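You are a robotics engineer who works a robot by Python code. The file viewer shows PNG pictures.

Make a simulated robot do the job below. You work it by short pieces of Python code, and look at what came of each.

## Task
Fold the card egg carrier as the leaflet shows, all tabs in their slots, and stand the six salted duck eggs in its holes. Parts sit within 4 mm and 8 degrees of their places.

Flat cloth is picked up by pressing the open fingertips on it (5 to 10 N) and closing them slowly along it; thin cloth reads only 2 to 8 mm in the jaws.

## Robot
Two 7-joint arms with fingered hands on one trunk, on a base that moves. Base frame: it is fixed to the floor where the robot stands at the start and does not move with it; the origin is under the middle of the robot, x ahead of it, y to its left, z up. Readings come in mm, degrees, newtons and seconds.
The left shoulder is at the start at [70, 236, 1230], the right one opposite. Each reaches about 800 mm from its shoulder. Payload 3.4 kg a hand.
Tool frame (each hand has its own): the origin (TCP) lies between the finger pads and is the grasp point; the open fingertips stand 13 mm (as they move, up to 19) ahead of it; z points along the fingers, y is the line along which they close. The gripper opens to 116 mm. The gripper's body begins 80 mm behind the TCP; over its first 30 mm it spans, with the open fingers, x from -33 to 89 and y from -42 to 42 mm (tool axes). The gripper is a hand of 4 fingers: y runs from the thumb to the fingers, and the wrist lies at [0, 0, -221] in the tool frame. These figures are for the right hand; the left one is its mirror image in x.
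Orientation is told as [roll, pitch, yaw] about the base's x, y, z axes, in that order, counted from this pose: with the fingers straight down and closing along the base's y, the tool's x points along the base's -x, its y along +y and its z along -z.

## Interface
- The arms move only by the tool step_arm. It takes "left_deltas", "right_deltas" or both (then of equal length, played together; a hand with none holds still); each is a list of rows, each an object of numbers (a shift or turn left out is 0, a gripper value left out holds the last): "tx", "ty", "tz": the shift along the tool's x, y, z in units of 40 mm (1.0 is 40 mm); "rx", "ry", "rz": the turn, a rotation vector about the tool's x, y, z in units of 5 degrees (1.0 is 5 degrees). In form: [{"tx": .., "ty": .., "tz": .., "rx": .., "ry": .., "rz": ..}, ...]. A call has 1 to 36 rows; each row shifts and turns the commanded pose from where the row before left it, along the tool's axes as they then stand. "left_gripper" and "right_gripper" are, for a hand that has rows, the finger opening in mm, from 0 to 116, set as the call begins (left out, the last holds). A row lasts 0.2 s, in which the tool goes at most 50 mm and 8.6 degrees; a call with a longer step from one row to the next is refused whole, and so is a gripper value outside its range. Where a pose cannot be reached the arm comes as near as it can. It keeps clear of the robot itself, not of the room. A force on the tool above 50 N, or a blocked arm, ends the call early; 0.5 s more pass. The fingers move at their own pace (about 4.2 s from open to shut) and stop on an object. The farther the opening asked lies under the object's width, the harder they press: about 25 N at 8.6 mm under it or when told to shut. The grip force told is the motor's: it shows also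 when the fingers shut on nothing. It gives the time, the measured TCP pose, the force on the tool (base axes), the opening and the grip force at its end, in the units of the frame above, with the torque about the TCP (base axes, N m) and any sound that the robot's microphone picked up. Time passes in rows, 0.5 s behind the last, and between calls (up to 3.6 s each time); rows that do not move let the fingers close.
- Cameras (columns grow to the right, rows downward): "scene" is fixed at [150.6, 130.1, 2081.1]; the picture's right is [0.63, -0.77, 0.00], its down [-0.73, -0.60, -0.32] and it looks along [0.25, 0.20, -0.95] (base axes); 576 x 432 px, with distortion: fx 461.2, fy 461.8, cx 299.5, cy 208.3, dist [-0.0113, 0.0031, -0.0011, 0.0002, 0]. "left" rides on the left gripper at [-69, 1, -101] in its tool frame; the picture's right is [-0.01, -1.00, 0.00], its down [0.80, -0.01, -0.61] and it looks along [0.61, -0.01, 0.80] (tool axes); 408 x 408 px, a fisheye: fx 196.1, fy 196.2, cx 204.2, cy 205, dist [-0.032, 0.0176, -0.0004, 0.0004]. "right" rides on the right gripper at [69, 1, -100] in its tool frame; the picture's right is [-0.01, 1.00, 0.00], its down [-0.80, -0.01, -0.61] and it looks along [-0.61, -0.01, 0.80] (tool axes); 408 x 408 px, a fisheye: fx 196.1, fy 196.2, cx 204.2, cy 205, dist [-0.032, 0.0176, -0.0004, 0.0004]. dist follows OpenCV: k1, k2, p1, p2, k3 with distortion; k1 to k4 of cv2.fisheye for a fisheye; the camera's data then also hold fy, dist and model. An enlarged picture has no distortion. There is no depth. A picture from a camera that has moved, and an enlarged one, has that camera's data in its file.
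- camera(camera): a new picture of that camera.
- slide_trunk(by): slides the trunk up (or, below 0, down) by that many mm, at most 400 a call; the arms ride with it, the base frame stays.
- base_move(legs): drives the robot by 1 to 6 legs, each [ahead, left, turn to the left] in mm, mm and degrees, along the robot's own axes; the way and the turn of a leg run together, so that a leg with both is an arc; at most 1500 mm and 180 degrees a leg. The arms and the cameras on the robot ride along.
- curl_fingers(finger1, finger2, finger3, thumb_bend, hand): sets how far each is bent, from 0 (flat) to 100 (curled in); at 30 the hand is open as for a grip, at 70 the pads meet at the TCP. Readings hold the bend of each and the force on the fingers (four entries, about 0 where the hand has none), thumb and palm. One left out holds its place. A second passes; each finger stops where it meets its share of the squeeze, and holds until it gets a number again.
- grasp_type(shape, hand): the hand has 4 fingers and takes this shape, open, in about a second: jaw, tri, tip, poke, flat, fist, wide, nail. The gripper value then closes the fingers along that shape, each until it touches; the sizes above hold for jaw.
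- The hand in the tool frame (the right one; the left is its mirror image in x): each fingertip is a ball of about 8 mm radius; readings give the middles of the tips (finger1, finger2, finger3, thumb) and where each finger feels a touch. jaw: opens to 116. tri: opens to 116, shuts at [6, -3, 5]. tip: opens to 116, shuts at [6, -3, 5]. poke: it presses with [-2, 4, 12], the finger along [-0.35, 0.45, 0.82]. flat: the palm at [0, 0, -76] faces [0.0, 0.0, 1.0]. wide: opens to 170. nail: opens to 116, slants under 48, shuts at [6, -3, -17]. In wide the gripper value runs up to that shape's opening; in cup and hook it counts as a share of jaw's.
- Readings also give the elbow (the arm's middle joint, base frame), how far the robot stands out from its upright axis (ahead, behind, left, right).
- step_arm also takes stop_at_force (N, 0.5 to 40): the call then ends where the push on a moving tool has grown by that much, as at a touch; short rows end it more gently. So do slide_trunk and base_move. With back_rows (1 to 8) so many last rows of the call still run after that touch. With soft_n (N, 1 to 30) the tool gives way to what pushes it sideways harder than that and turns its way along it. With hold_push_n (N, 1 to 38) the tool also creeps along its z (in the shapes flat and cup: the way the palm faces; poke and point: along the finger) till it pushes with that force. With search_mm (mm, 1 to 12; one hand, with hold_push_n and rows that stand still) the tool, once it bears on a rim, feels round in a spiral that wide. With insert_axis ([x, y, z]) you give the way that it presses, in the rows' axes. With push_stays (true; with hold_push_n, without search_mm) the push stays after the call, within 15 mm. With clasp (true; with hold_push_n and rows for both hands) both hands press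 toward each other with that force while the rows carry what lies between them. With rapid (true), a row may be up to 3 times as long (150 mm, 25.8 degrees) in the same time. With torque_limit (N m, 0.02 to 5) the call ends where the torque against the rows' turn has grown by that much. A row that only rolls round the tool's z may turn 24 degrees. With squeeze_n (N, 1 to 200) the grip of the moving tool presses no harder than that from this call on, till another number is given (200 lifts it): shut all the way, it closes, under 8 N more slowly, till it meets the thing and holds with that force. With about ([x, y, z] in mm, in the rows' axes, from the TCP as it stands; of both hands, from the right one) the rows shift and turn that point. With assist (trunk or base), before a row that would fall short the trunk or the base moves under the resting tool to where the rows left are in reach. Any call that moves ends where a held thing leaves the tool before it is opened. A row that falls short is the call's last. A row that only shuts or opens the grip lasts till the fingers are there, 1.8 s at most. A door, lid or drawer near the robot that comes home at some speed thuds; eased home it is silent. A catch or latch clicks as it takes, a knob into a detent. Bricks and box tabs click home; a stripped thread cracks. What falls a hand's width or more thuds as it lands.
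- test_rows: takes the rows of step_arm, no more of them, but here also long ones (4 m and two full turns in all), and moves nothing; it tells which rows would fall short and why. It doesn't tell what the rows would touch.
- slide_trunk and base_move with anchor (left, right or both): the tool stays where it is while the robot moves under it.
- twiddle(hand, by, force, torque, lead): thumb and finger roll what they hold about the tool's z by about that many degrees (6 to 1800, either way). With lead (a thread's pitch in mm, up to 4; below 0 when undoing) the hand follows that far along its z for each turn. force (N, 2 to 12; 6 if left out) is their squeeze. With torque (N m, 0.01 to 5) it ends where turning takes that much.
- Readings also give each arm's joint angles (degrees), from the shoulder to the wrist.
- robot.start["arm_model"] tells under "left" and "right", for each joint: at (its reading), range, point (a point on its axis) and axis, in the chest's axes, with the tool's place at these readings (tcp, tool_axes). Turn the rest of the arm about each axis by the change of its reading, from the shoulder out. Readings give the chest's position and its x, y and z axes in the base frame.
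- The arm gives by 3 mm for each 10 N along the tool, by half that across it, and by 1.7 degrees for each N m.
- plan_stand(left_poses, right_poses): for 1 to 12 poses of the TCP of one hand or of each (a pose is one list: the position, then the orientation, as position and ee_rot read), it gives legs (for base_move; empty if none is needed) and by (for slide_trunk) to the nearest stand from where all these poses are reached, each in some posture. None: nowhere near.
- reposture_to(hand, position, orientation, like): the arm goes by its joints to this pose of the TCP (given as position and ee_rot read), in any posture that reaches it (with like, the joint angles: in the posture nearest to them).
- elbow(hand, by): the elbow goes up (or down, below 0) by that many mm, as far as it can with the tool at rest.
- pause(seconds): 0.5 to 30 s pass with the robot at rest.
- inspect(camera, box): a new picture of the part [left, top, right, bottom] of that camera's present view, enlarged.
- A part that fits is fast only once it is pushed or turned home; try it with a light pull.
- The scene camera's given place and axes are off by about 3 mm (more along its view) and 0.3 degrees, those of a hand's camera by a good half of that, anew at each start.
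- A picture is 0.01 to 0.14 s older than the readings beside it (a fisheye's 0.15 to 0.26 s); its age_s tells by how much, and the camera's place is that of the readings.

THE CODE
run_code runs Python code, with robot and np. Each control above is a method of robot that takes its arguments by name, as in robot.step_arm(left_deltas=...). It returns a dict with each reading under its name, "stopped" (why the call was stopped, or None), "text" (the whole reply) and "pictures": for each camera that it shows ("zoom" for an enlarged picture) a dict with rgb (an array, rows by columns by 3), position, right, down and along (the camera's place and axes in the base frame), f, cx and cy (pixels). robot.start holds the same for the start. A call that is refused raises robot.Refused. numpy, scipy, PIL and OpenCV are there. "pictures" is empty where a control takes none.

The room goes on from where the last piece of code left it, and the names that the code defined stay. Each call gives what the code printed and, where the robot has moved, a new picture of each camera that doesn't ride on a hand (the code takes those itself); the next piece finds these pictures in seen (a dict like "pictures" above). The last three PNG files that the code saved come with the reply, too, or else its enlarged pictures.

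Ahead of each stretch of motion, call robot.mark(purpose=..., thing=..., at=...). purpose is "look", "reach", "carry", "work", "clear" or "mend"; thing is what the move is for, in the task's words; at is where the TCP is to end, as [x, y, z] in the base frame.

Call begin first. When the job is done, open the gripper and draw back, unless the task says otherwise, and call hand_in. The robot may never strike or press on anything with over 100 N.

Request:
begin()

```text
The code runs in /workdir/runs/start0.
time_s: 0.0
left_position: [373.3, 449.0, 1070.4]
left_ee_rot: [0.0, 0.1, 0.1]
left_contact_force: [-0.1, -0.1, -0.4]
left_moment: [0.0, 0.02, 0.0]
left_grip_width: 115.8
left_grip_force: 0.1
left_shape: jaw
left_bend: [30.0, 30.0, 30.0, 30.0]
left_finger forces: [0.1, 0.0, 0.0, 0.0, 0.1, 0.0]
left_fingertips: [[-19.5, 65.8, 4.8], [19.2, 66.0, 5.2], [18.5, -65.9, 4.8], [-18.9, -65.9, 4.8]]
left_joint angles: [1.9, 74.2, 19.7, 111.3, 82.1, -115.4, 107.0]
left_elbow: [98.9, 503.0, 1166.0]
right_position: [414.7, -323.2, 1100.8]
right_ee_rot: [0.0, 0.0, -0.1]
right_contact_force: [-0.8, 0.7, 0.1]
right_moment: [0.01, 0.0, 0.01]
right_grip_width: 115.7
right_grip_force: 0.0
right_shape: jaw
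right_bend: [30.0, 30.0, 30.0, 30.0]
right_finger forces: [0.0, 0.1, 0.0, 0.1, 0.0, 0.0]
right_fingertips: [[18.9, 66.2, 5.2], [-18.7, 66.0, 5.1], [-19.2, -66.2, 5.0], [19.2, -65.9, 5.1]]
right_joint angles: [-28.1, 114.1, 35.7, 113.3, 111.5, -86.4, -54.4]
right_elbow: [149.6, -479.7, 1330.2]
trunk travel left (down, up): [-737.0, 203.0]
robot x, y, heading: [2.1, -5.7, 0.1]
stands out: [469.0, 263.0, 568.0, 553.0]
chest position: [3.6, -0.1, 1231.4]
chest axes: [[1.0, 0.0, -0.0018], [0.0, 1.0, -0.0003], [0.0018, 0.0003, 1.0]]
at 0 s; pictures: scene
```

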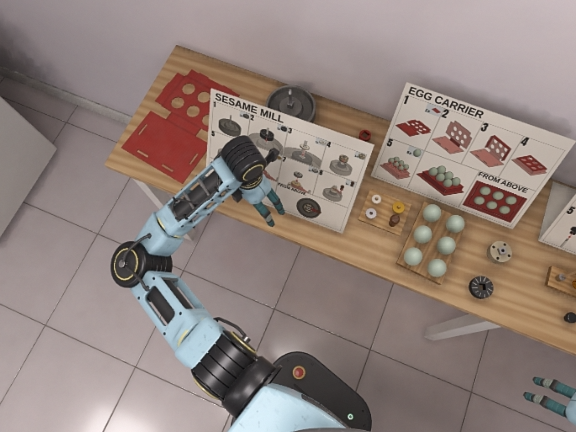

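```python
from PIL import Image
import json
print(robot.start.keys())
print(robot.start['arm_model'])
def save(p,name,scale=1):
    im=Image.fromarray(np.asarray(p['rgb']).astype(np.uint8))
    if scale!=1: im=im.resize((int(im.width*scale),int(im.height*scale)),Image.LANCZOS)
    im.save(name)
def info(p): return {k:v for k,v in p.items() if k!='rgb'}
r=robot.inspect(camera='scene',box=[365,70,576,235]); print(r['text']); z_leaf=r['pictures']['zoom']; save(z_leaf,'a.png'); print(info(z_leaf),z_leaf['rgb'].shape)
r=robot.inspect(camera='scene',box=[105,55,255,195]); z_card=r['pictures']['zoom']; save(z_card,'b.png');print(info(z_card))
r=robot.inspect(camera='scene',box=[350,180,530,315]); z_egg=r['pictures']['zoom']; save(z_egg,'c.png');print(info(z_egg))
```

```text
dict_keys(['stopped', 'text', 'time_s', 'left_position', 'left_ee_rot', 'left_contact_force', 'left_moment', 'left_grip_width', 'left_grip_force', 'left_shape', 'left_bend', 'left_finger forces', 'left_fingertips', 'left_joint angles', 'left_elbow', 'right_position', 'right_ee_rot', 'right_contact_force', 'right_moment', 'right_grip_width', 'right_grip_force', 'right_shape', 'right_bend', 'right_finger forces', 'right_fingertips', 'right_joint angles', 'right_elbow', 'trunk travel left (down, up)', 'robot x, y, heading', 'stands out', 'chest position', 'chest axes', 'pictures', 'arm_model'])
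{'left': {'at': [1.87, 74.21, 19.69, 111.31, 82.07, -115.39, 107.01], 'range': [[-66.0, 170.0], [-23.0, 147.0], [-147.0, 147.0], [2.0, 144.0], [-164.0, 164.0], [-115.0, 115.0], [-172.0, 172.0]], 'point': [[67.7, 168.8, 0.3], [67.7, 235.7, 0.3], [68.5, 314.6, -22.0], [97.0, 501.5, -63.8], [190.7, 502.5, -25.5], [368.7, 447.9, 63.5], [368.9, 447.9, 8.5]], 'axis': [[0.0, -1.0, -0.0003], [0.9994, 0.0, 0.0345], [-0.0094, -0.9623, 0.2717], [0.3681, -0.2559, -0.8939], [-0.8628, 0.2644, -0.4309], [-0.2926, -0.9562, -0.0011], [-0.0026, -0.0003, 1.0]], 'slides': [False, False, False, False, False, False, False], 'tcp': [369.3, 448.0, -157.9], 'tool_axes': [[-1.0, -0.0001, -0.0026], [-0.0001, 1.0, 0.0003], [0.0026, 0.0003, -1.0]]}, 'right': {'at': [-28.06, 114.12, 35.74, 113.27, 111.47, -86.45, -54.42], 'range': [[-66.0, 170.0], [-23.0, 147.0], [-147.0, 147.0], [2.0, 144.0], [-164.0, 164.0], [-115.0, 115.0], [-172.0, 172.0]], 'point': [[67.7, -169.6, 0.2], [67.7, -236.5, 0.1], [83.4, -311.4, 29.7], [147.8, -479.3, 101.3], [242.8, -444.3, 106.1], [410.4, -324.7, 93.8], [410.6, -324.7, 38.8]], 'axis': [[0.0, -1.0, -0.0003], [-0.8833, -0.0002, 0.4688], [0.1916, -0.9128, 0.3606], [-0.1686, 0.3313, 0.9283], [0.8125, 0.5799, -0.0594], [0.581, -0.8139, 0.0016], [0.003, 0.0001, -1.0]], 'slides': [False, False, False, False, False, False, False], 'tcp': [411.1, -324.6, -127.6], 'tool_axes': [[-1.0, 0.0011, -0.003], [0.0011, 1.0, 0.0001], [0.003, 0.0001, -1.0]]}}
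2.63 times; it has an f, cx and cy of its own
{'position': array([ 150.6,  130.1, 2081.1]), 'right': array([ 0.6326, -0.7745,  0.    ]), 'down': array([-0.7335, -0.5991, -0.3211]), 'along': array([ 0.2486,  0.2031, -0.9471]), 'f': 1214.2, 'cx': -163.6, 'cy': 364.1, 'age_s': 0.031} (435, 576, 3)
{'position': array([ 150.6,  130.1, 2081.1]), 'right': array([ 0.6326, -0.7745,  0.    ]), 'down': array([-0.7335, -0.5991, -0.3211]), 'along': array([ 0.2486,  0.2031, -0.9471]), 'f': 1432.3, 'cx': 659.9, 'cy': 476.1, 'age_s': 0.031}
{'position': array([ 150.6,  130.1, 2081.1]), 'right': array([ 0.6326, -0.7745,  0.    ]), 'down': array([-0.7335, -0.5991, -0.3211]), 'along': array([ 0.2486,  0.2031, -0.9471]), 'f': 1469.3, 'cx': -161.1, 'cy': 92.0, 'age_s': 0.031}
at 0 s; pictures: a.png, b.png, c.png
```

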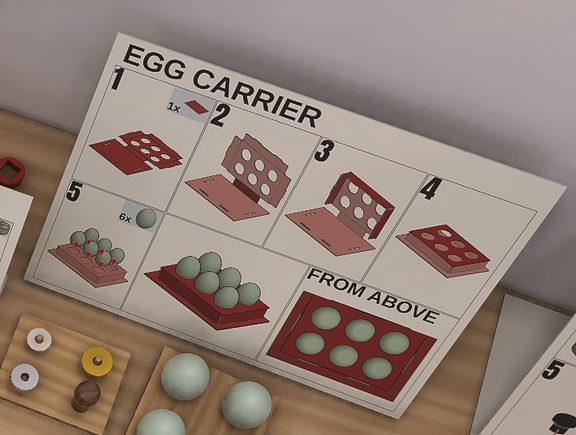

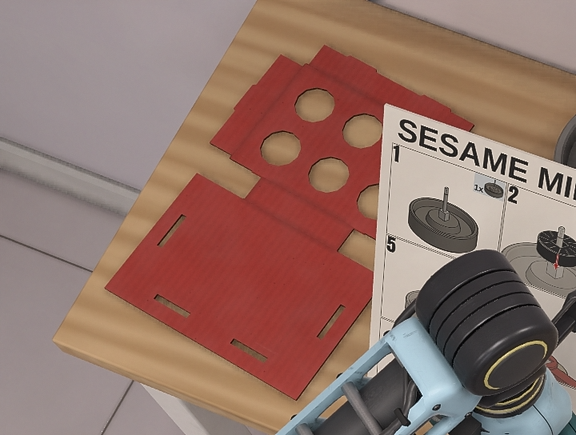

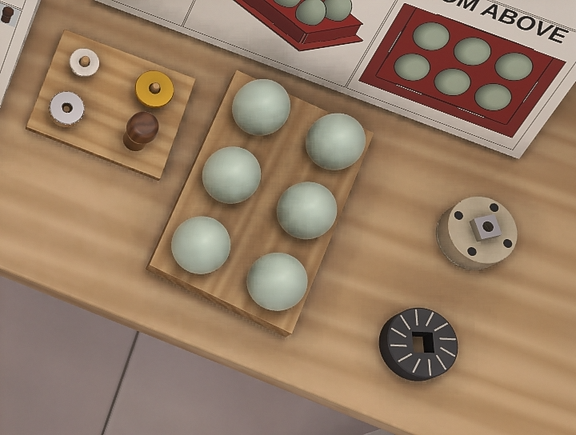

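```python
def zoom(box,name,cam='scene',scale=1):
    r=robot.inspect(camera=cam,box=box); p=r['pictures']['zoom']; save(p,name,scale); return p
p1=zoom([390,95,480,162],'a.png',scale=2)
p2=zoom([465,115,555,182],'b.png',scale=2)
p3=zoom([372,135,472,210],'c.png',scale=2)
```

```text
at 0 s; pictures: a.png, b.png, c.png
```

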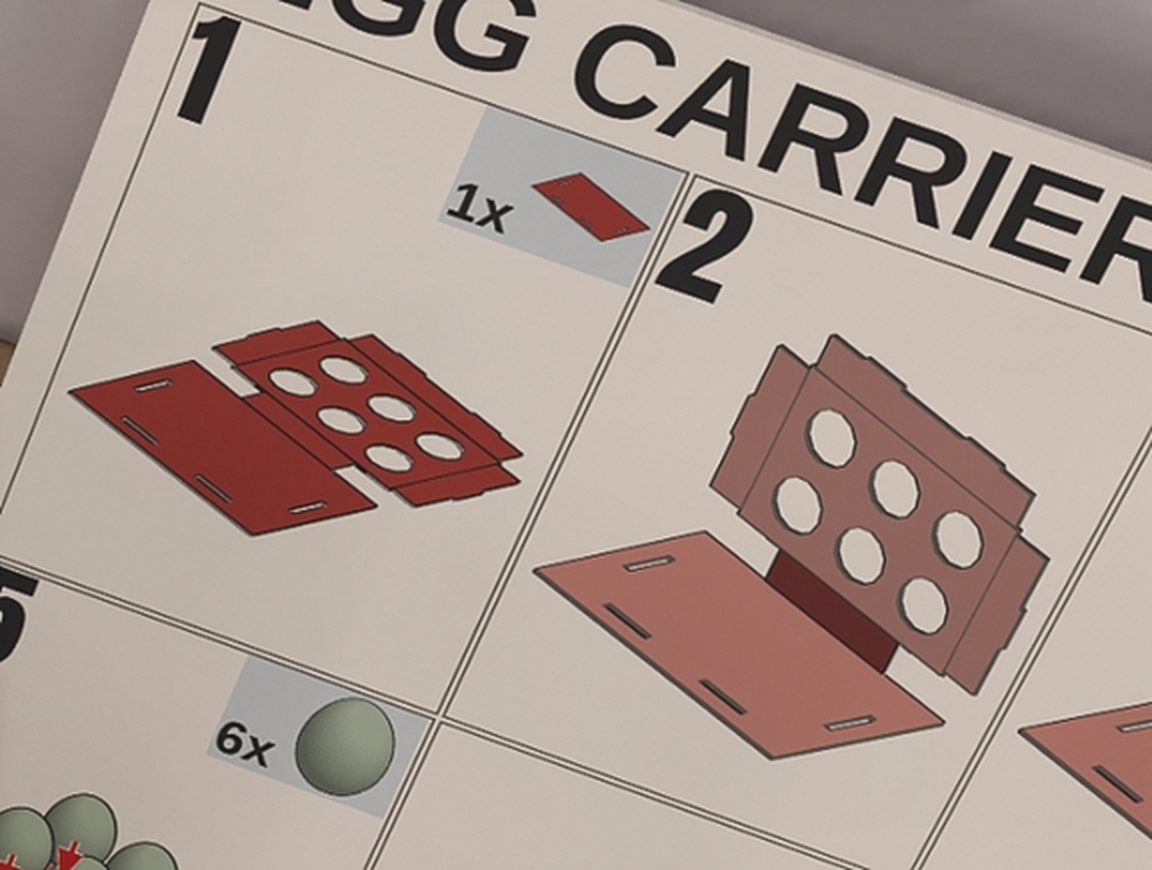

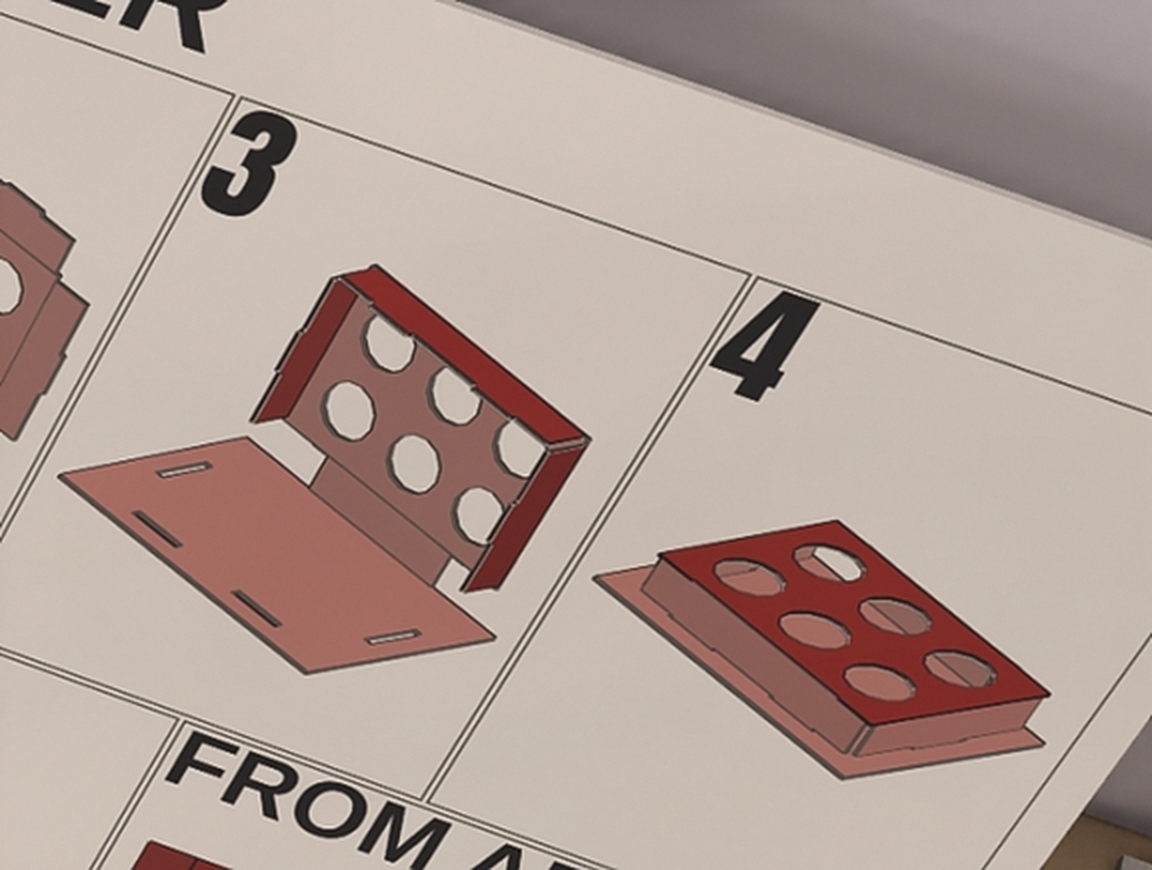

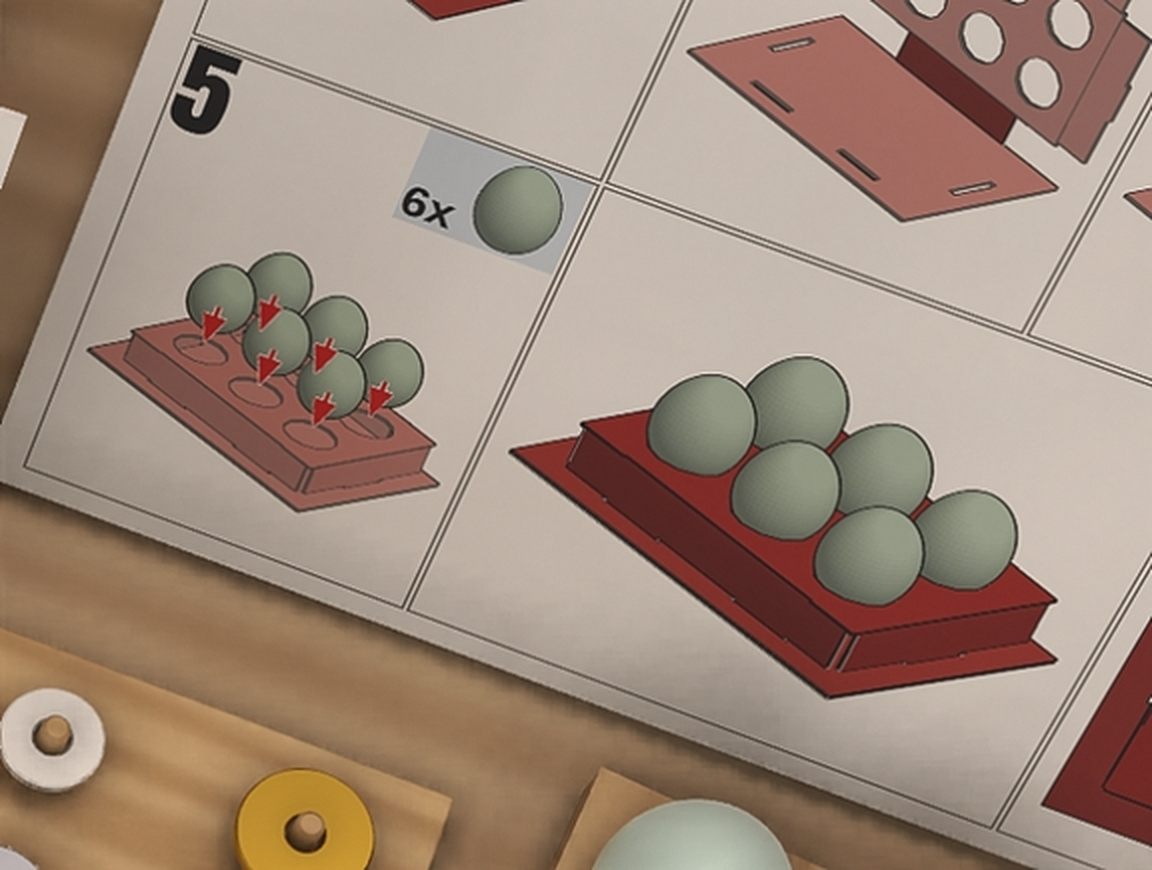

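```python
p4=zoom([455,165,540,230],'a.png',scale=2)
L0=robot.camera(camera='left')['pictures']['left']; save(L0,'b.png',2); print(info(L0))
R0=robot.camera(camera='right')['pictures']['right']; save(R0,'c.png',2); print(info(R0))
S0=robot.start['pictures']['scene']; print(info(S0))
```

```text
{'position': array([ 442.4,  450.3, 1171.5]), 'right': array([ 7.9e-03, -1.0e+00,  1.0e-04]), 'down': array([-0.7939, -0.0062,  0.608 ]), 'along': array([-0.608 , -0.0049, -0.7939]), 'f': 196.1, 'cx': 204.2, 'cy': 205.0, 'fy': 196.2, 'dist': array([-0.032 ,  0.0176, -0.0004,  0.0004]), 'model': 'fisheye', 'age_s': 0.226}
{'position': array([ 347.7, -322.7, 1200.8]), 'right': array([ 1.110e-02,  9.999e-01, -4.000e-04]), 'down': array([ 0.7941, -0.0085,  0.6076]), 'along': array([ 0.6076, -0.0071, -0.7942]), 'f': 196.1, 'cx': 204.2, 'cy': 205.0, 'fy': 196.2, 'dist': array([-0.032 ,  0.0176, -0.0004,  0.0004]), 'model': 'fisheye', 'age_s': 0.24}
{'position': array([ 150.6,  130.1, 2081.1]), 'right': array([ 0.6326, -0.7745,  0.    ]), 'down': array([-0.7335, -0.5991, -0.3211]), 'along': array([ 0.2486,  0.2031, -0.9471]), 'f': 461.2, 'cx': 299.5, 'cy': 208.3, 'fy': 461.8, 'dist': array([-0.0113,  0.0031, -0.0011,  0.0002,  0.    ]), 'model': 'radial', 'age_s': 0.031}
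at 0 s; pictures: a.png, b.png, c.png
```

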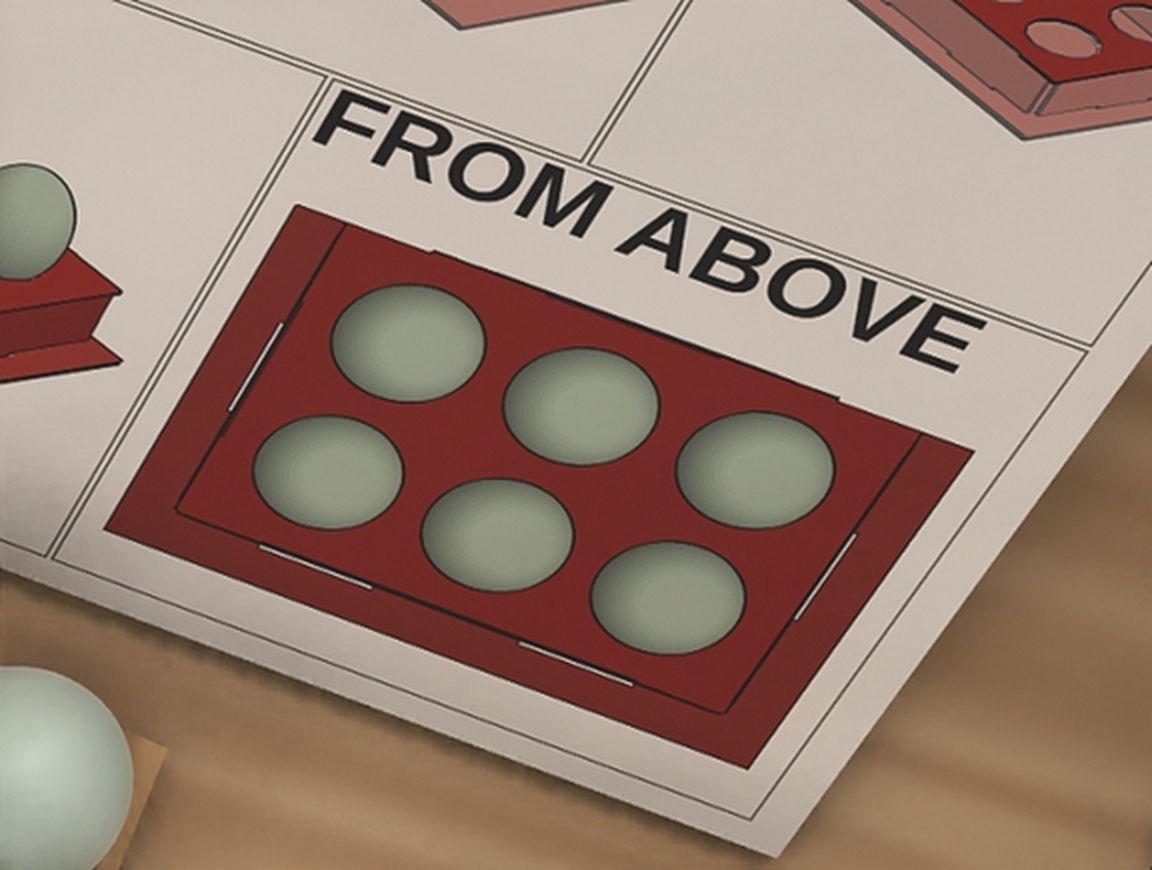

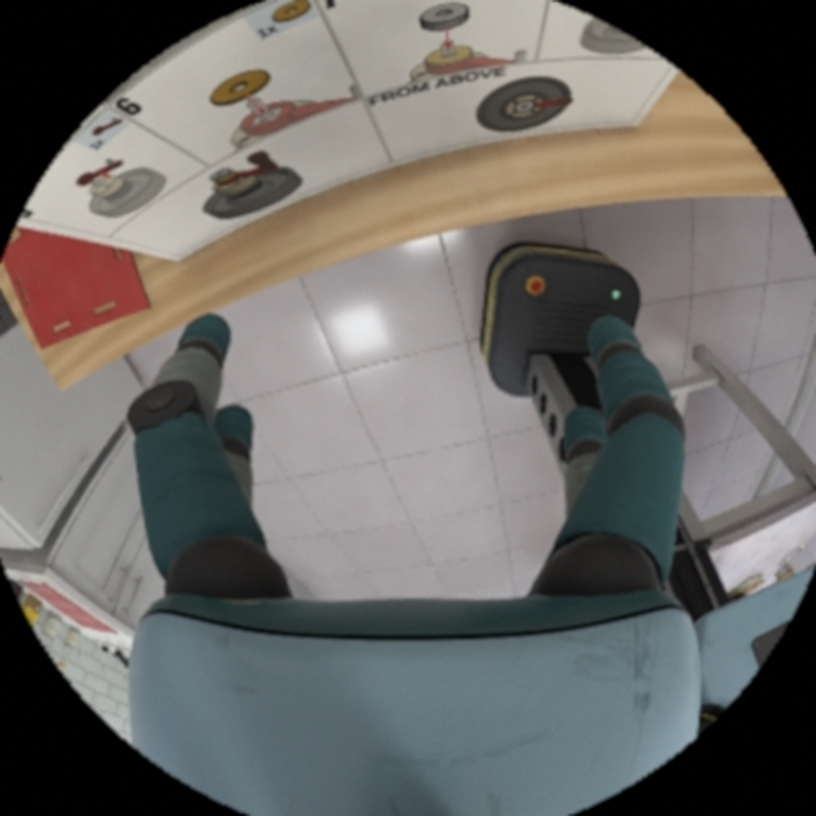

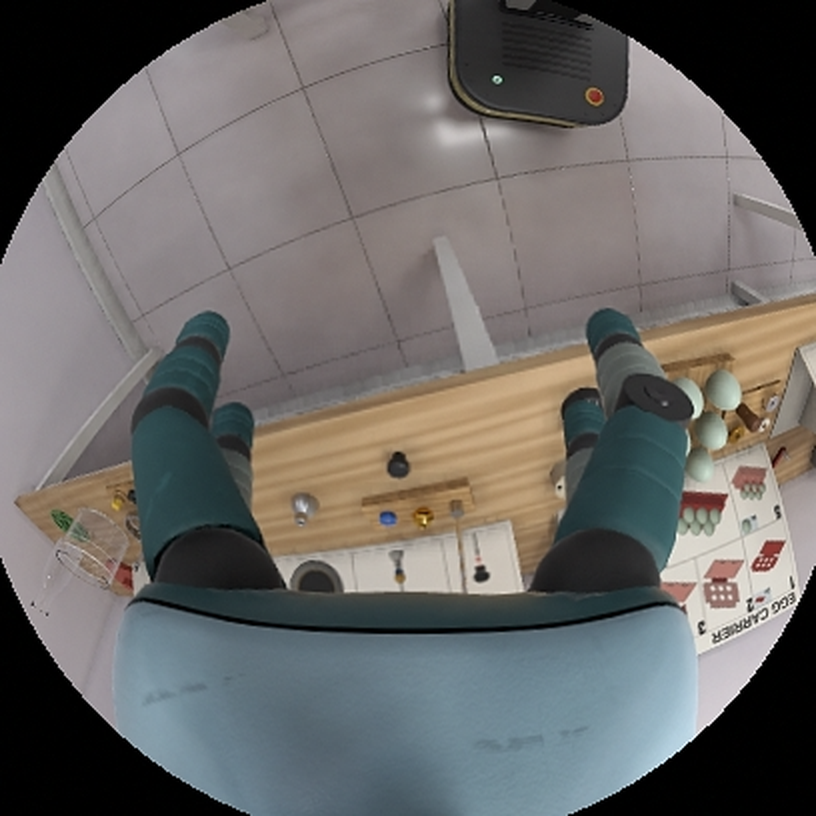

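```python
import cv2
def ray(p,u,v):
    x=(u-p['cx'])/p['f']; y=(v-p['cy'])/p.get('fy',p['f'])
    m=p.get('model')
    if m=='fisheye':
        K=np.array([[p['f'],0,p['cx']],[0,p['fy'],p['cy']],[0,0,1]])
        td=np.hypot(x,y); k=p['dist']; t=td
        for i in range(20):
            t=td/(1+k[0]*t**2+k[1]*t**4+k[2]*t**6+k[3]*t**8)
        d=np.array([x/td*np.sin(t),y/td*np.sin(t),np.cos(t)])
    elif m=='radial':
        K=np.array([[p['f'],0,p['cx']],[0,p['fy'],p['cy']],[0,0,1]])
        q=cv2.undistortPoints(np.array([[[u,v]]],float),K,np.array(p['dist']))[0,0]
        d=np.array([q[0],q[1],1])
    else: d=np.array([x,y,1])
    w=d[0]*np.array(p['right'])+d[1]*np.array(p['down'])+d[2]*np.array(p['along'])
    return np.array(p['position'],float),w/np.linalg.norm(w)
def onz(p,u,v,z):
    o,d=ray(p,u,v); return o+d*(z-o[2])/d[2]
def tri(*rays):
    A=np.zeros((3,3));b=np.zeros(3)
    for o,d in rays:
        M=np.eye(3)-np.outer(d,d);A+=M;b+=M@o
    X=np.linalg.solve(A,b)
    return X,[float(np.linalg.norm(np.cross(X-o,d))) for o,d in rays]
def proj(p,X):
    X=np.asarray(X,float); D=X-np.array(p['position'])
    x=D@np.array(p['right']);y=D@np.array(p['down']);z=D@np.array(p['along'])
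    m=p.get('model')
    if m=='fisheye':
        r=np.hypot(x,y);t=np.arctan2(r,z);k=p['dist']
        td=t*(1+k[0]*t**2+k[1]*t**4+k[2]*t**6+k[3]*t**8)
        a=x/r*td;b=y/r*td
    elif m=='radial':
        a=x/z;b=y/z;k=p['dist'];r2=a*a+b*b
        s=1+k[0]*r2+k[1]*r2**2+k[4]*r2**3
        a,b=a*s+2*k[2]*a*b+k[3]*(r2+2*a*a), b*s+k[2]*(r2+2*b*b)+2*k[3]*a*b
    else: a=x/z;b=y/z
    return np.stack([a*p['f']+p['cx'],b*p.get('fy',p['f'])+p['cy']],-1)
np.set_printoptions(precision=1,suppress=True,linewidth=160)
lz=zoom([0,100,100,200],'a.png','left',2); print(info(lz),lz['rgb'].shape)
rz=zoom([320,160,408,250],'b.png','right',2); print(info(rz))
cz=zoom([105,100,215,190],'c.png','scene',2); print(info(cz))
```

```text
{'position': array([ 442.4,  450.3, 1171.5]), 'right': array([ 0., -1.,  0.]), 'down': array([-0.8, -0. ,  0.6]), 'along': array([-0.6, -0. , -0.8]), 'f': 192.8, 'cx': 413.2, 'cy': 413.2, 'age_s': 0.226} (408, 408, 3)
{'position': array([ 347.7, -322.7, 1200.8]), 'right': array([ 0.,  1., -0.]), 'down': array([ 0.8, -0. ,  0.6]), 'along': array([ 0.6, -0. , -0.8]), 'f': 357.1, 'cx': -242.4, 'cy': 203.8, 'age_s': 0.24}
{'position': array([ 150.6,  130.1, 2081.1]), 'right': array([ 0.6, -0.8,  0. ]), 'down': array([-0.7, -0.6, -0.3]), 'along': array([ 0.2,  0.2, -0.9]), 'f': 2227.5, 'cx': 962.9, 'cy': 522.9, 'age_s': 0.031}
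at 0 s; pictures: a.png, b.png, c.png
```

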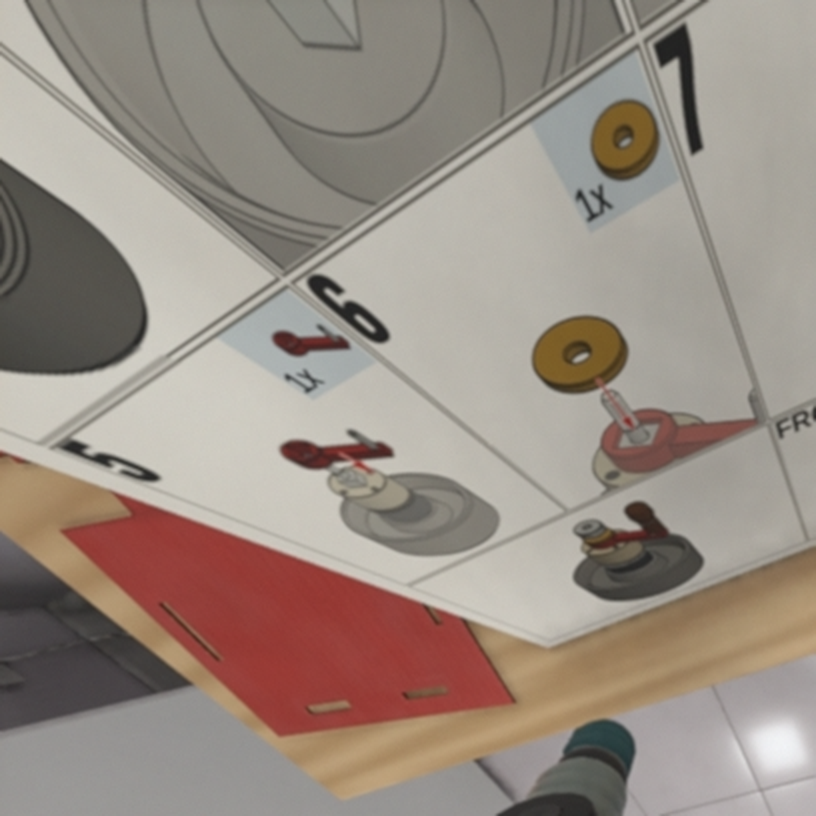

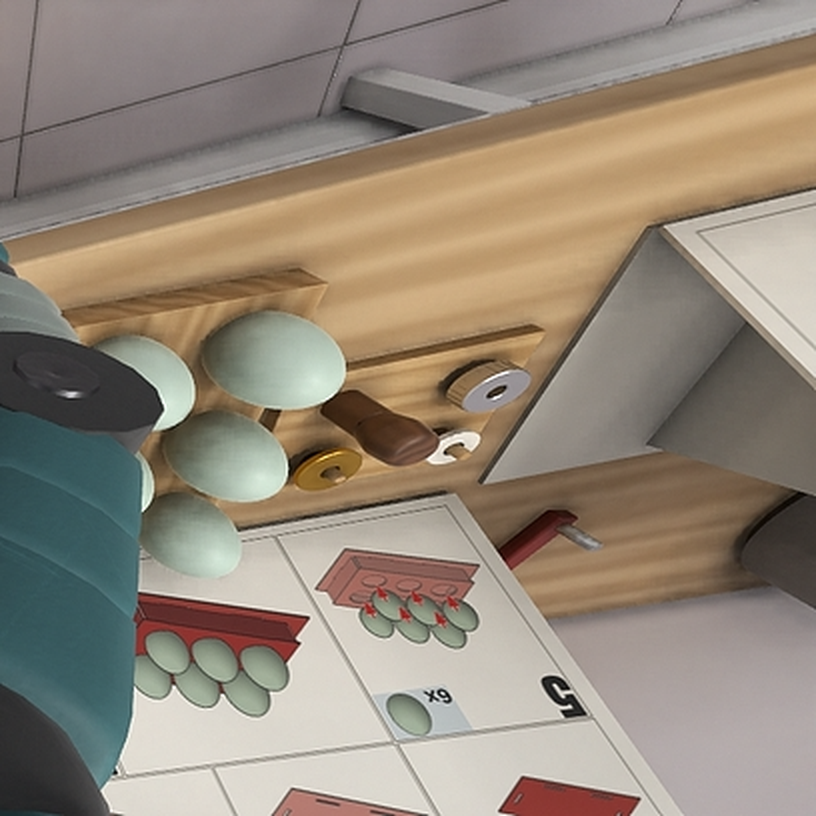

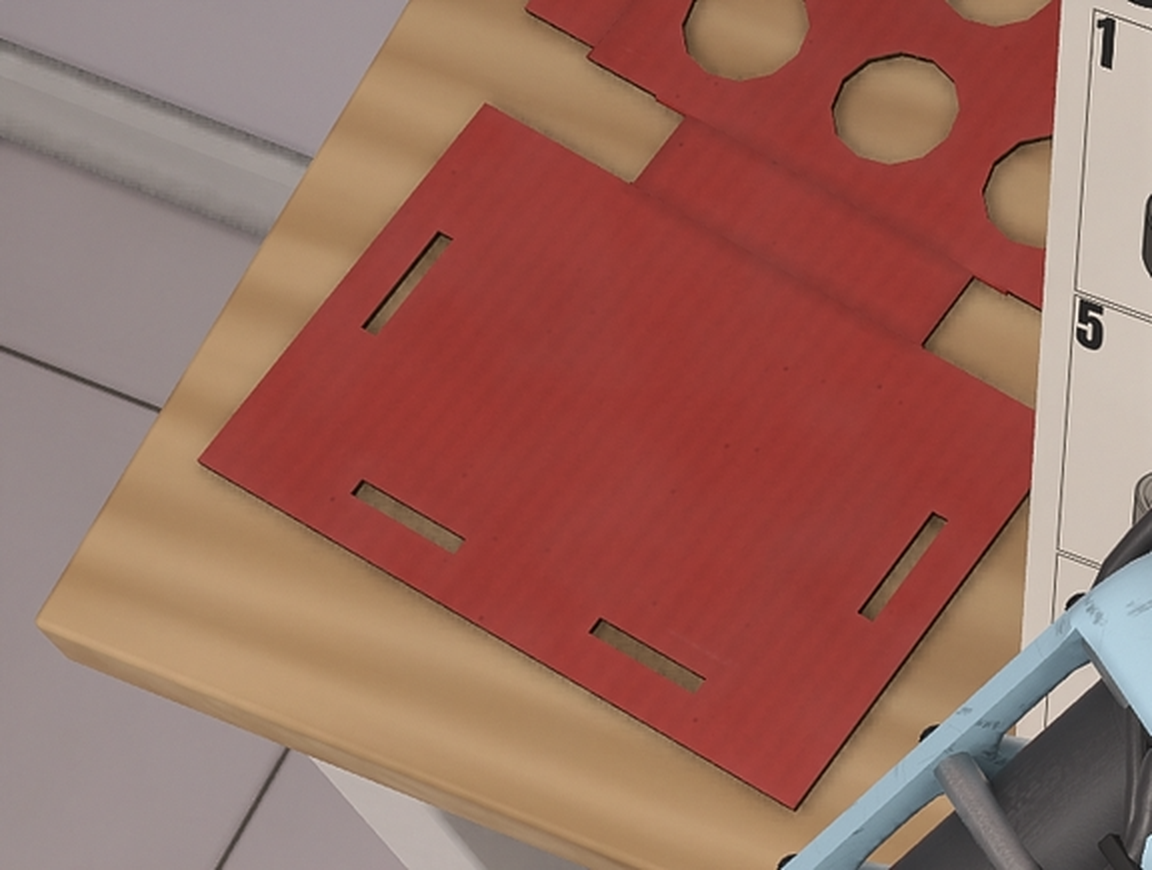

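```python
def h(u,v,s=2): return ((u+.5)/s-.5,(v+.5)/s-.5)
for a,b in [((278,736),(199,460)),((515,702),(795,806)),((62,530),(485,103)),((343,799),(37,622))]:
    print(tri(ray(lz,*h(*a)),ray(cz,*h(*b))))
# egg board
print(tri(ray(rz,*h(327,284)),ray(z_egg,148,264)))
print(tri(ray(rz,*h(545,332)),ray(z_egg,26,127)))
print('egg',tri(ray(rz,*h(274,360)),ray(z_egg,201,245)))
print('egg',tri(ray(rz,*h(226,456)),ray(z_egg,231.5,175)))
print('egg',tri(ray(rz,*h(190,534)),ray(z_egg,261,107)))
print('stand',tri(ray(rz,*h(661,227)),ray(S0,343,233)))
```

```text
(array([291.6, 925.6, 852.8]), [6.731668138080262, 6.73166813808012])
(array([323.1, 709.1, 846.1]), [5.399987316226481, 5.39998731622636])
(array([434.1, 942.1, 855.6]), [5.802830069828738, 5.802830069828498])
(array([222.5, 928.2, 846.4]), [5.981498735688527, 5.981498735688585])
(array([519.7,  92.3, 869.5]), [4.983407356136009, 4.98340735613585])
(array([555.1, 244.6, 859.9]), [5.654579364819827, 5.654579364819727])
egg (array([553.1,  68.2, 890.7]), [4.063795526803984, 4.0637955268038715])
egg (array([618.7,  82.2, 891. ]), [4.245025487869887, 4.245025487869814])
egg (array([683.3,  96.7, 892.3]), [3.7078722983748973, 3.7078722983748205])
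stand (array([496.4, 254.1, 857.5]), [4.328328423414559, 4.32832842341473])
at 0 s; pictures: none, as the robot has not moved
```

```python
from PIL import ImageDraw
def topview(p,z,x0,x1,y0,y1,res=1.0,grid=50,name=None,ang=0,org=(0,0)):
    # picture up = +x', left = +y'
    xs=np.arange(x1,x0,-res); ys=np.arange(y1,y0,-res)
    Y,X=np.meshgrid(ys,xs)
    c,s=np.cos(np.radians(ang)),np.sin(np.radians(ang))
    P=np.stack([org[0]+c*X-s*Y,org[1]+s*X+c*Y,np.full_like(X,z,dtype=float)],-1)
    uv=proj(p,P).astype(np.float32)
    im=cv2.remap(np.asarray(p['rgb']).astype(np.uint8),uv[...,0],uv[...,1],cv2.INTER_CUBIC)
    I=Image.fromarray(im); d=ImageDraw.Draw(I,'RGBA')
    if grid:
        for x in np.arange(np.ceil(x0/grid)*grid,x1,grid):
            v=(x1-x)/res; d.line([(0,v),(I.width,v)],fill=(0,255,255,90)); d.text((2,v),str(int(x)),fill=(0,0,255,255))
        for y in np.arange(np.ceil(y0/grid)*grid,y1,grid):
            u=(y1-y)/res; d.line([(u,0),(u,I.height)],fill=(0,255,255,90)); d.text((u+2,2),str(int(y)),fill=(0,0,255,255))
    if name: I.save(name)
    return I
topview(S0,850,-200,1100,-400,1200,1.4,100,'a.png')
topview(z_card,852,200,720,580,1020,0.5,50,'b.png')
topview(S0,0,-700,1200,-700,1900,2.4,100,'c.png')
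```

```text
at 0 s; pictures: a.png, b.png, c.png
```

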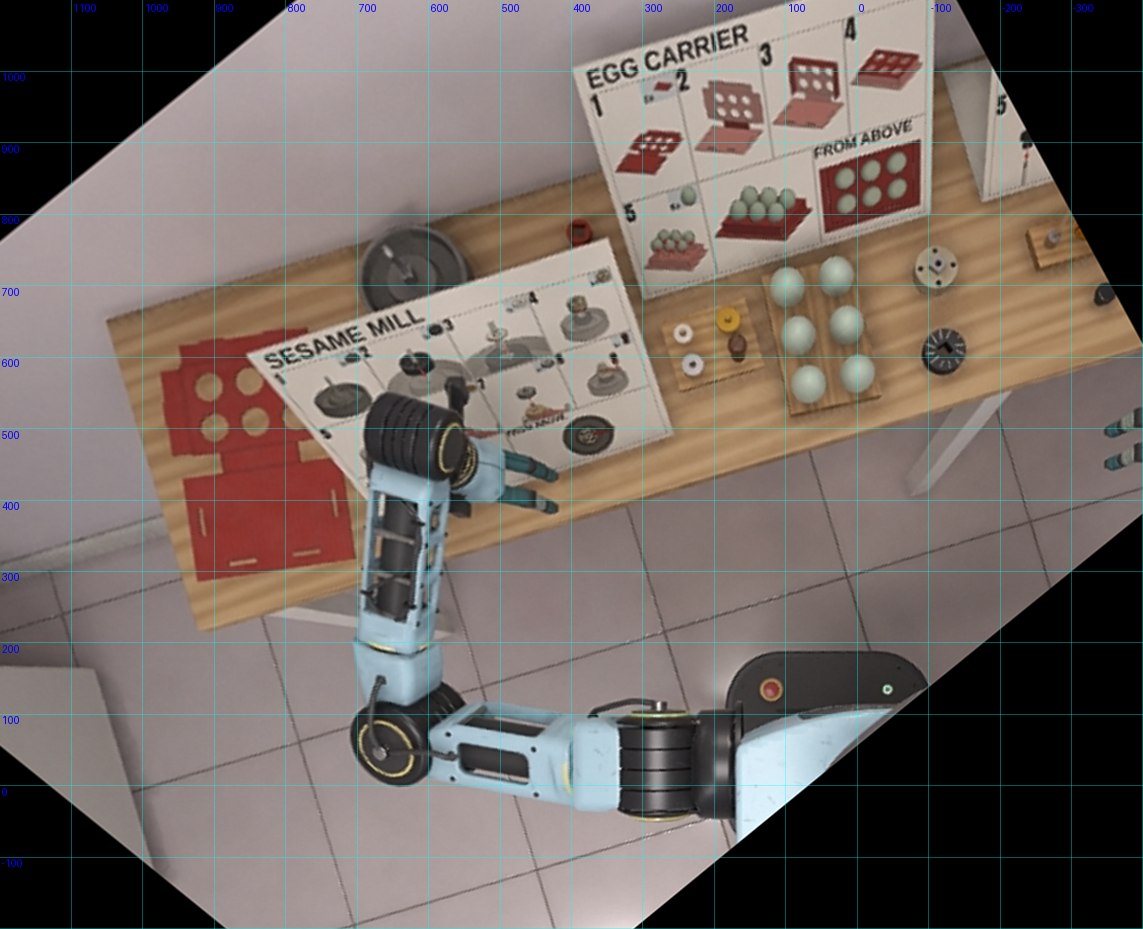

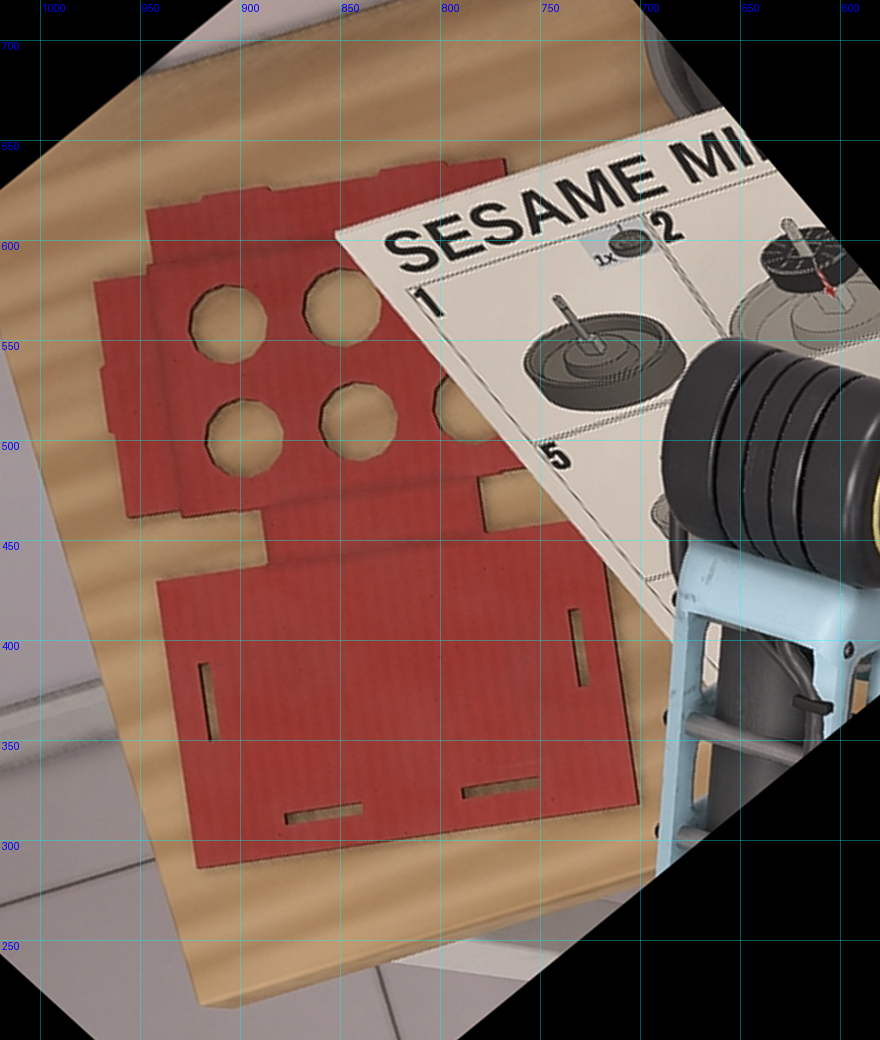

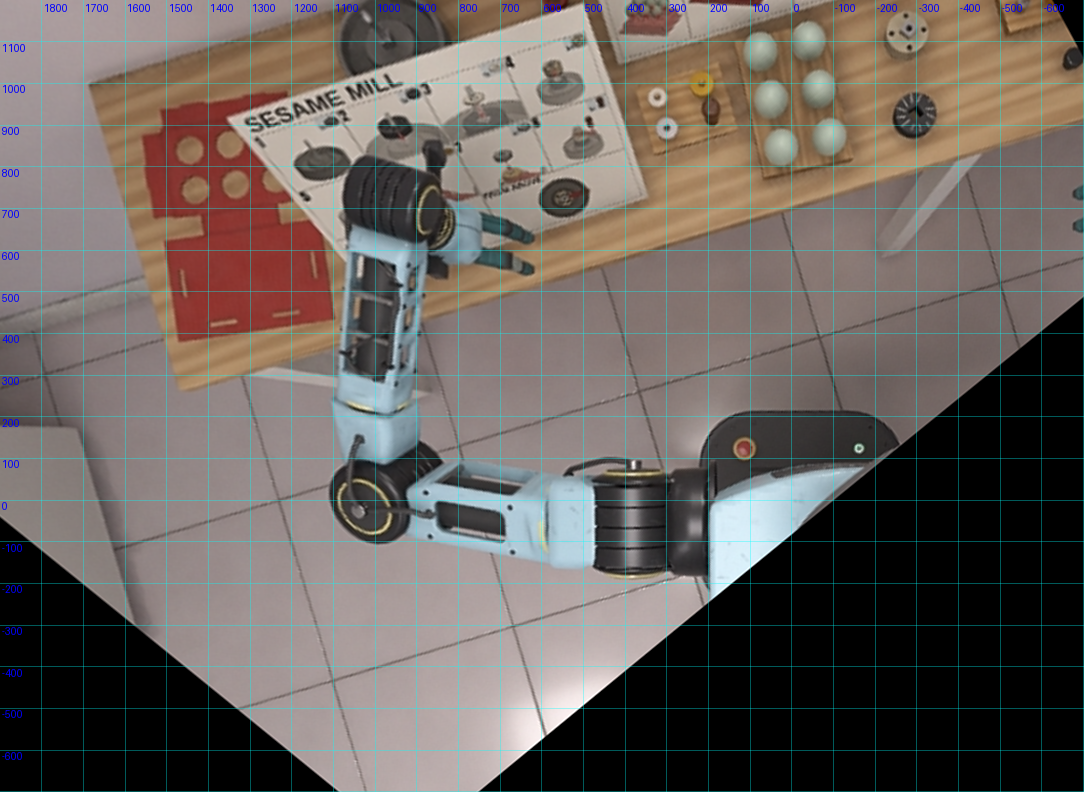

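```python
lz2=zoom([0,150,160,310],'a.png','left',2); print(info(lz2))
sz2=zoom([0,60,200,300],'b.png','scene',2); print(info(sz2))
sz3=zoom([225,165,305,235],'c.png','scene',2); print(info(sz3))
```

```text
{'position': array([ 442.4,  450.3, 1171.5]), 'right': array([ 0., -1.,  0.]), 'down': array([-0.8, -0. ,  0.6]), 'along': array([-0.6, -0. , -0.8]), 'f': 154.2, 'cx': 330.5, 'cy': 77.1, 'age_s': 0.226}
{'position': array([ 150.6,  130.1, 2081.1]), 'right': array([ 0.6, -0.8,  0. ]), 'down': array([-0.7, -0.6, -0.3]), 'along': array([ 0.2,  0.2, -0.9]), 'f': 833.4, 'cx': 547.7, 'cy': 268.3, 'age_s': 0.031}
{'position': array([ 150.6,  130.1, 2081.1]), 'right': array([ 0.6, -0.8,  0. ]), 'down': array([-0.7, -0.6, -0.3]), 'along': array([ 0.2,  0.2, -0.9]), 'f': 2871.6, 'cx': 502.9, 'cy': 268.9, 'age_s': 0.031}
at 0 s; pictures: a.png, b.png, c.png
```

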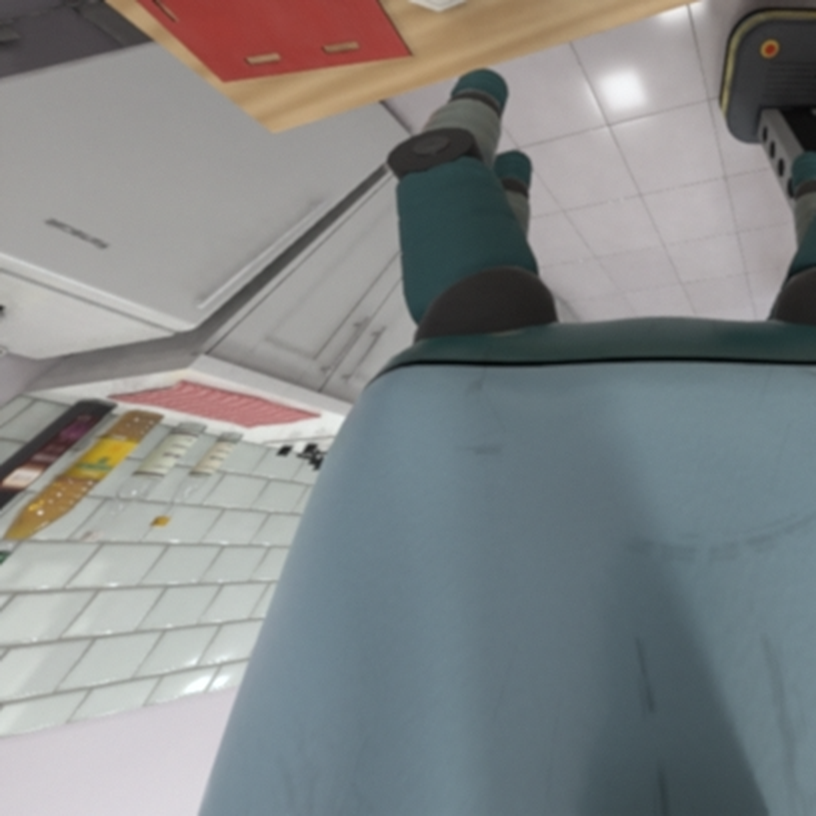

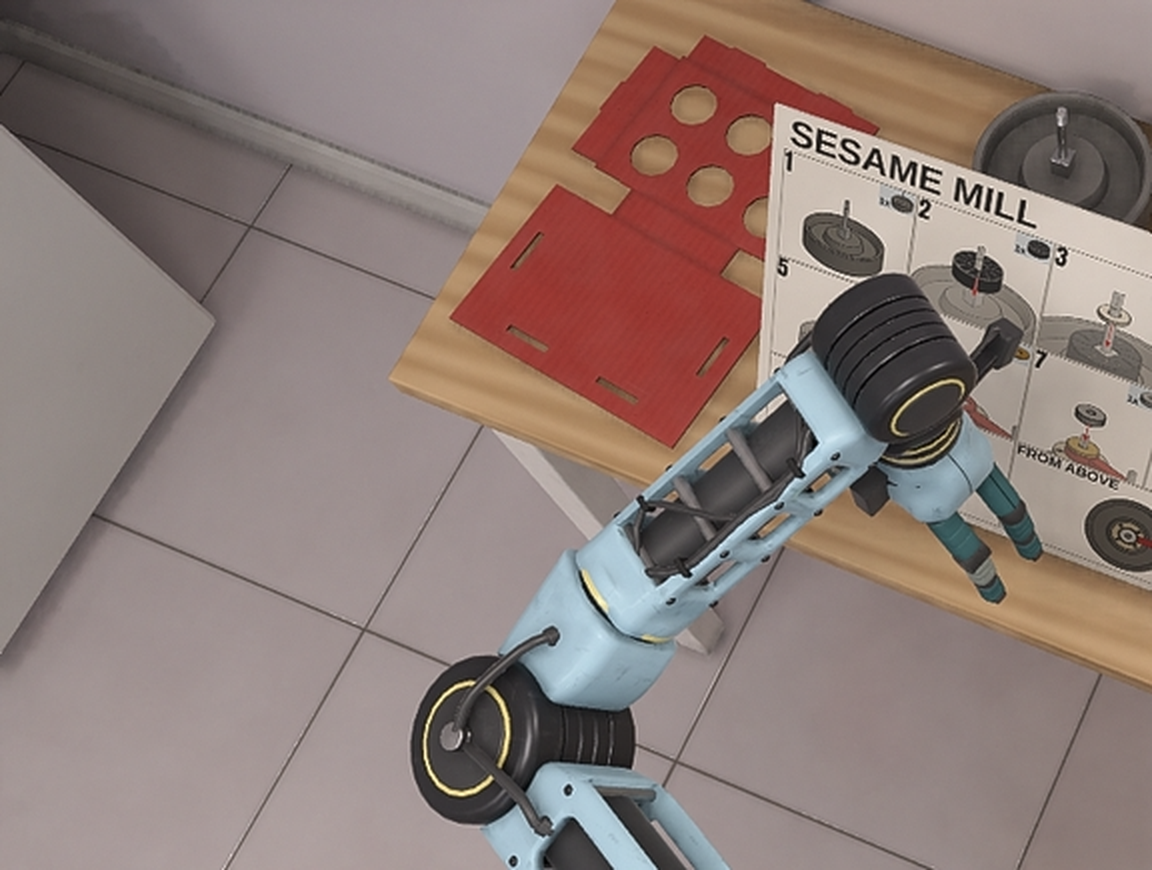

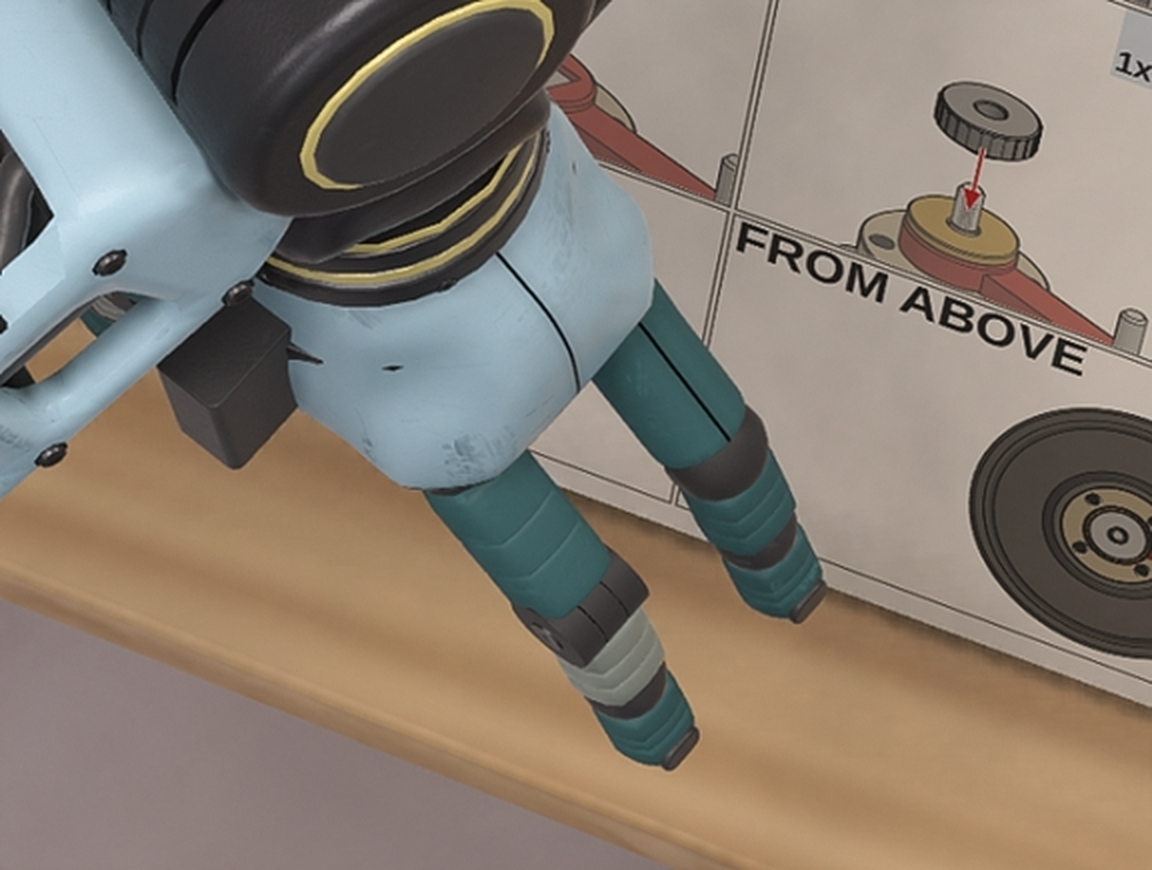

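```python
bl=onz(lz,*h(550,646),853); br=onz(S0,343,233,853); print(bl,br,np.linalg.norm(bl-br))
print('br left cam',onz(L0,*h(636,126),853),'bl',onz(L0,*h(178,260),853),'br right cam',onz(rz,*h(661,227),853))
for z in [1050,1075,1100,1125]:
    a=onz(sz2,*h(775,103),z); b=onz(S0,375,143,z); print(z,a,b,np.linalg.norm(a-b))
print('stand base far right',onz(rz,*h(484,483),853))
print('wall base',onz(sz2,*h(22,58),0),onz(sz2,*h(470,232),0))
print('table far left',onz(S0,176,45,850),'near left',onz(S0,104,165,850))
print('leg',onz(sz2,*h(708,655),0), onz(S0,425,337,0))
# fingertips check
print(proj(sz3,[373.3-18.5,449-65.9,1070.4-4.8])*2,proj(sz3,[373.3+18.9,449-65.9,1070.4-4.8])*2)
sz4=zoom([510,365,576,415],'a.png','scene',2)
print(proj(sz4,[414.7-18.9,-323.2+66.2,1100.8-5.2])*2,proj(sz4,[414.7+18.9,-323.2+66.2,1100.8-5.2])*2)
cz2=zoom([150,60,240,135],'b.png','scene',2)
topview(cz2,852,440,660,740,1000,0.25,20,'c.png')
```

```text
[371.2 661.6 853. ] [493.2 254.9 853. ] 424.6656621556395
br left cam [497.7 261.9 853. ] bl [371.5 662.6 853. ] br right cam [503.1 263.2 853. ]
1050 [ 530.1  737.  1050. ] [ 671.9  314.2 1050. ] 445.92972023262115
1075 [ 520.9  722.3 1075. ] [ 659.2  309.7 1075. ] 435.117730119329
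1100 [ 511.7  707.6 1100. ] [ 646.6  305.3 1100. ] 424.3057400060369
1125 [ 502.5  692.9 1125. ] [ 634.   300.8 1125. ] 413.49374989274475
stand base far right [683.6 318.5 853. ]
wall base [ 276.9 2258.7    0. ] [ 491.  1544.2    0. ]
table far left [ 650.6 1050.1  850. ] near left [215.9 919.8 850. ]
leg [256.8 861.8   0. ] [ 584.4 -222.2    0. ]
[645.4 671.3] [775.1 523.3]
[308.1 485.6] [472.8 215.9]
at 0 s; pictures: a.png, b.png, c.png
```

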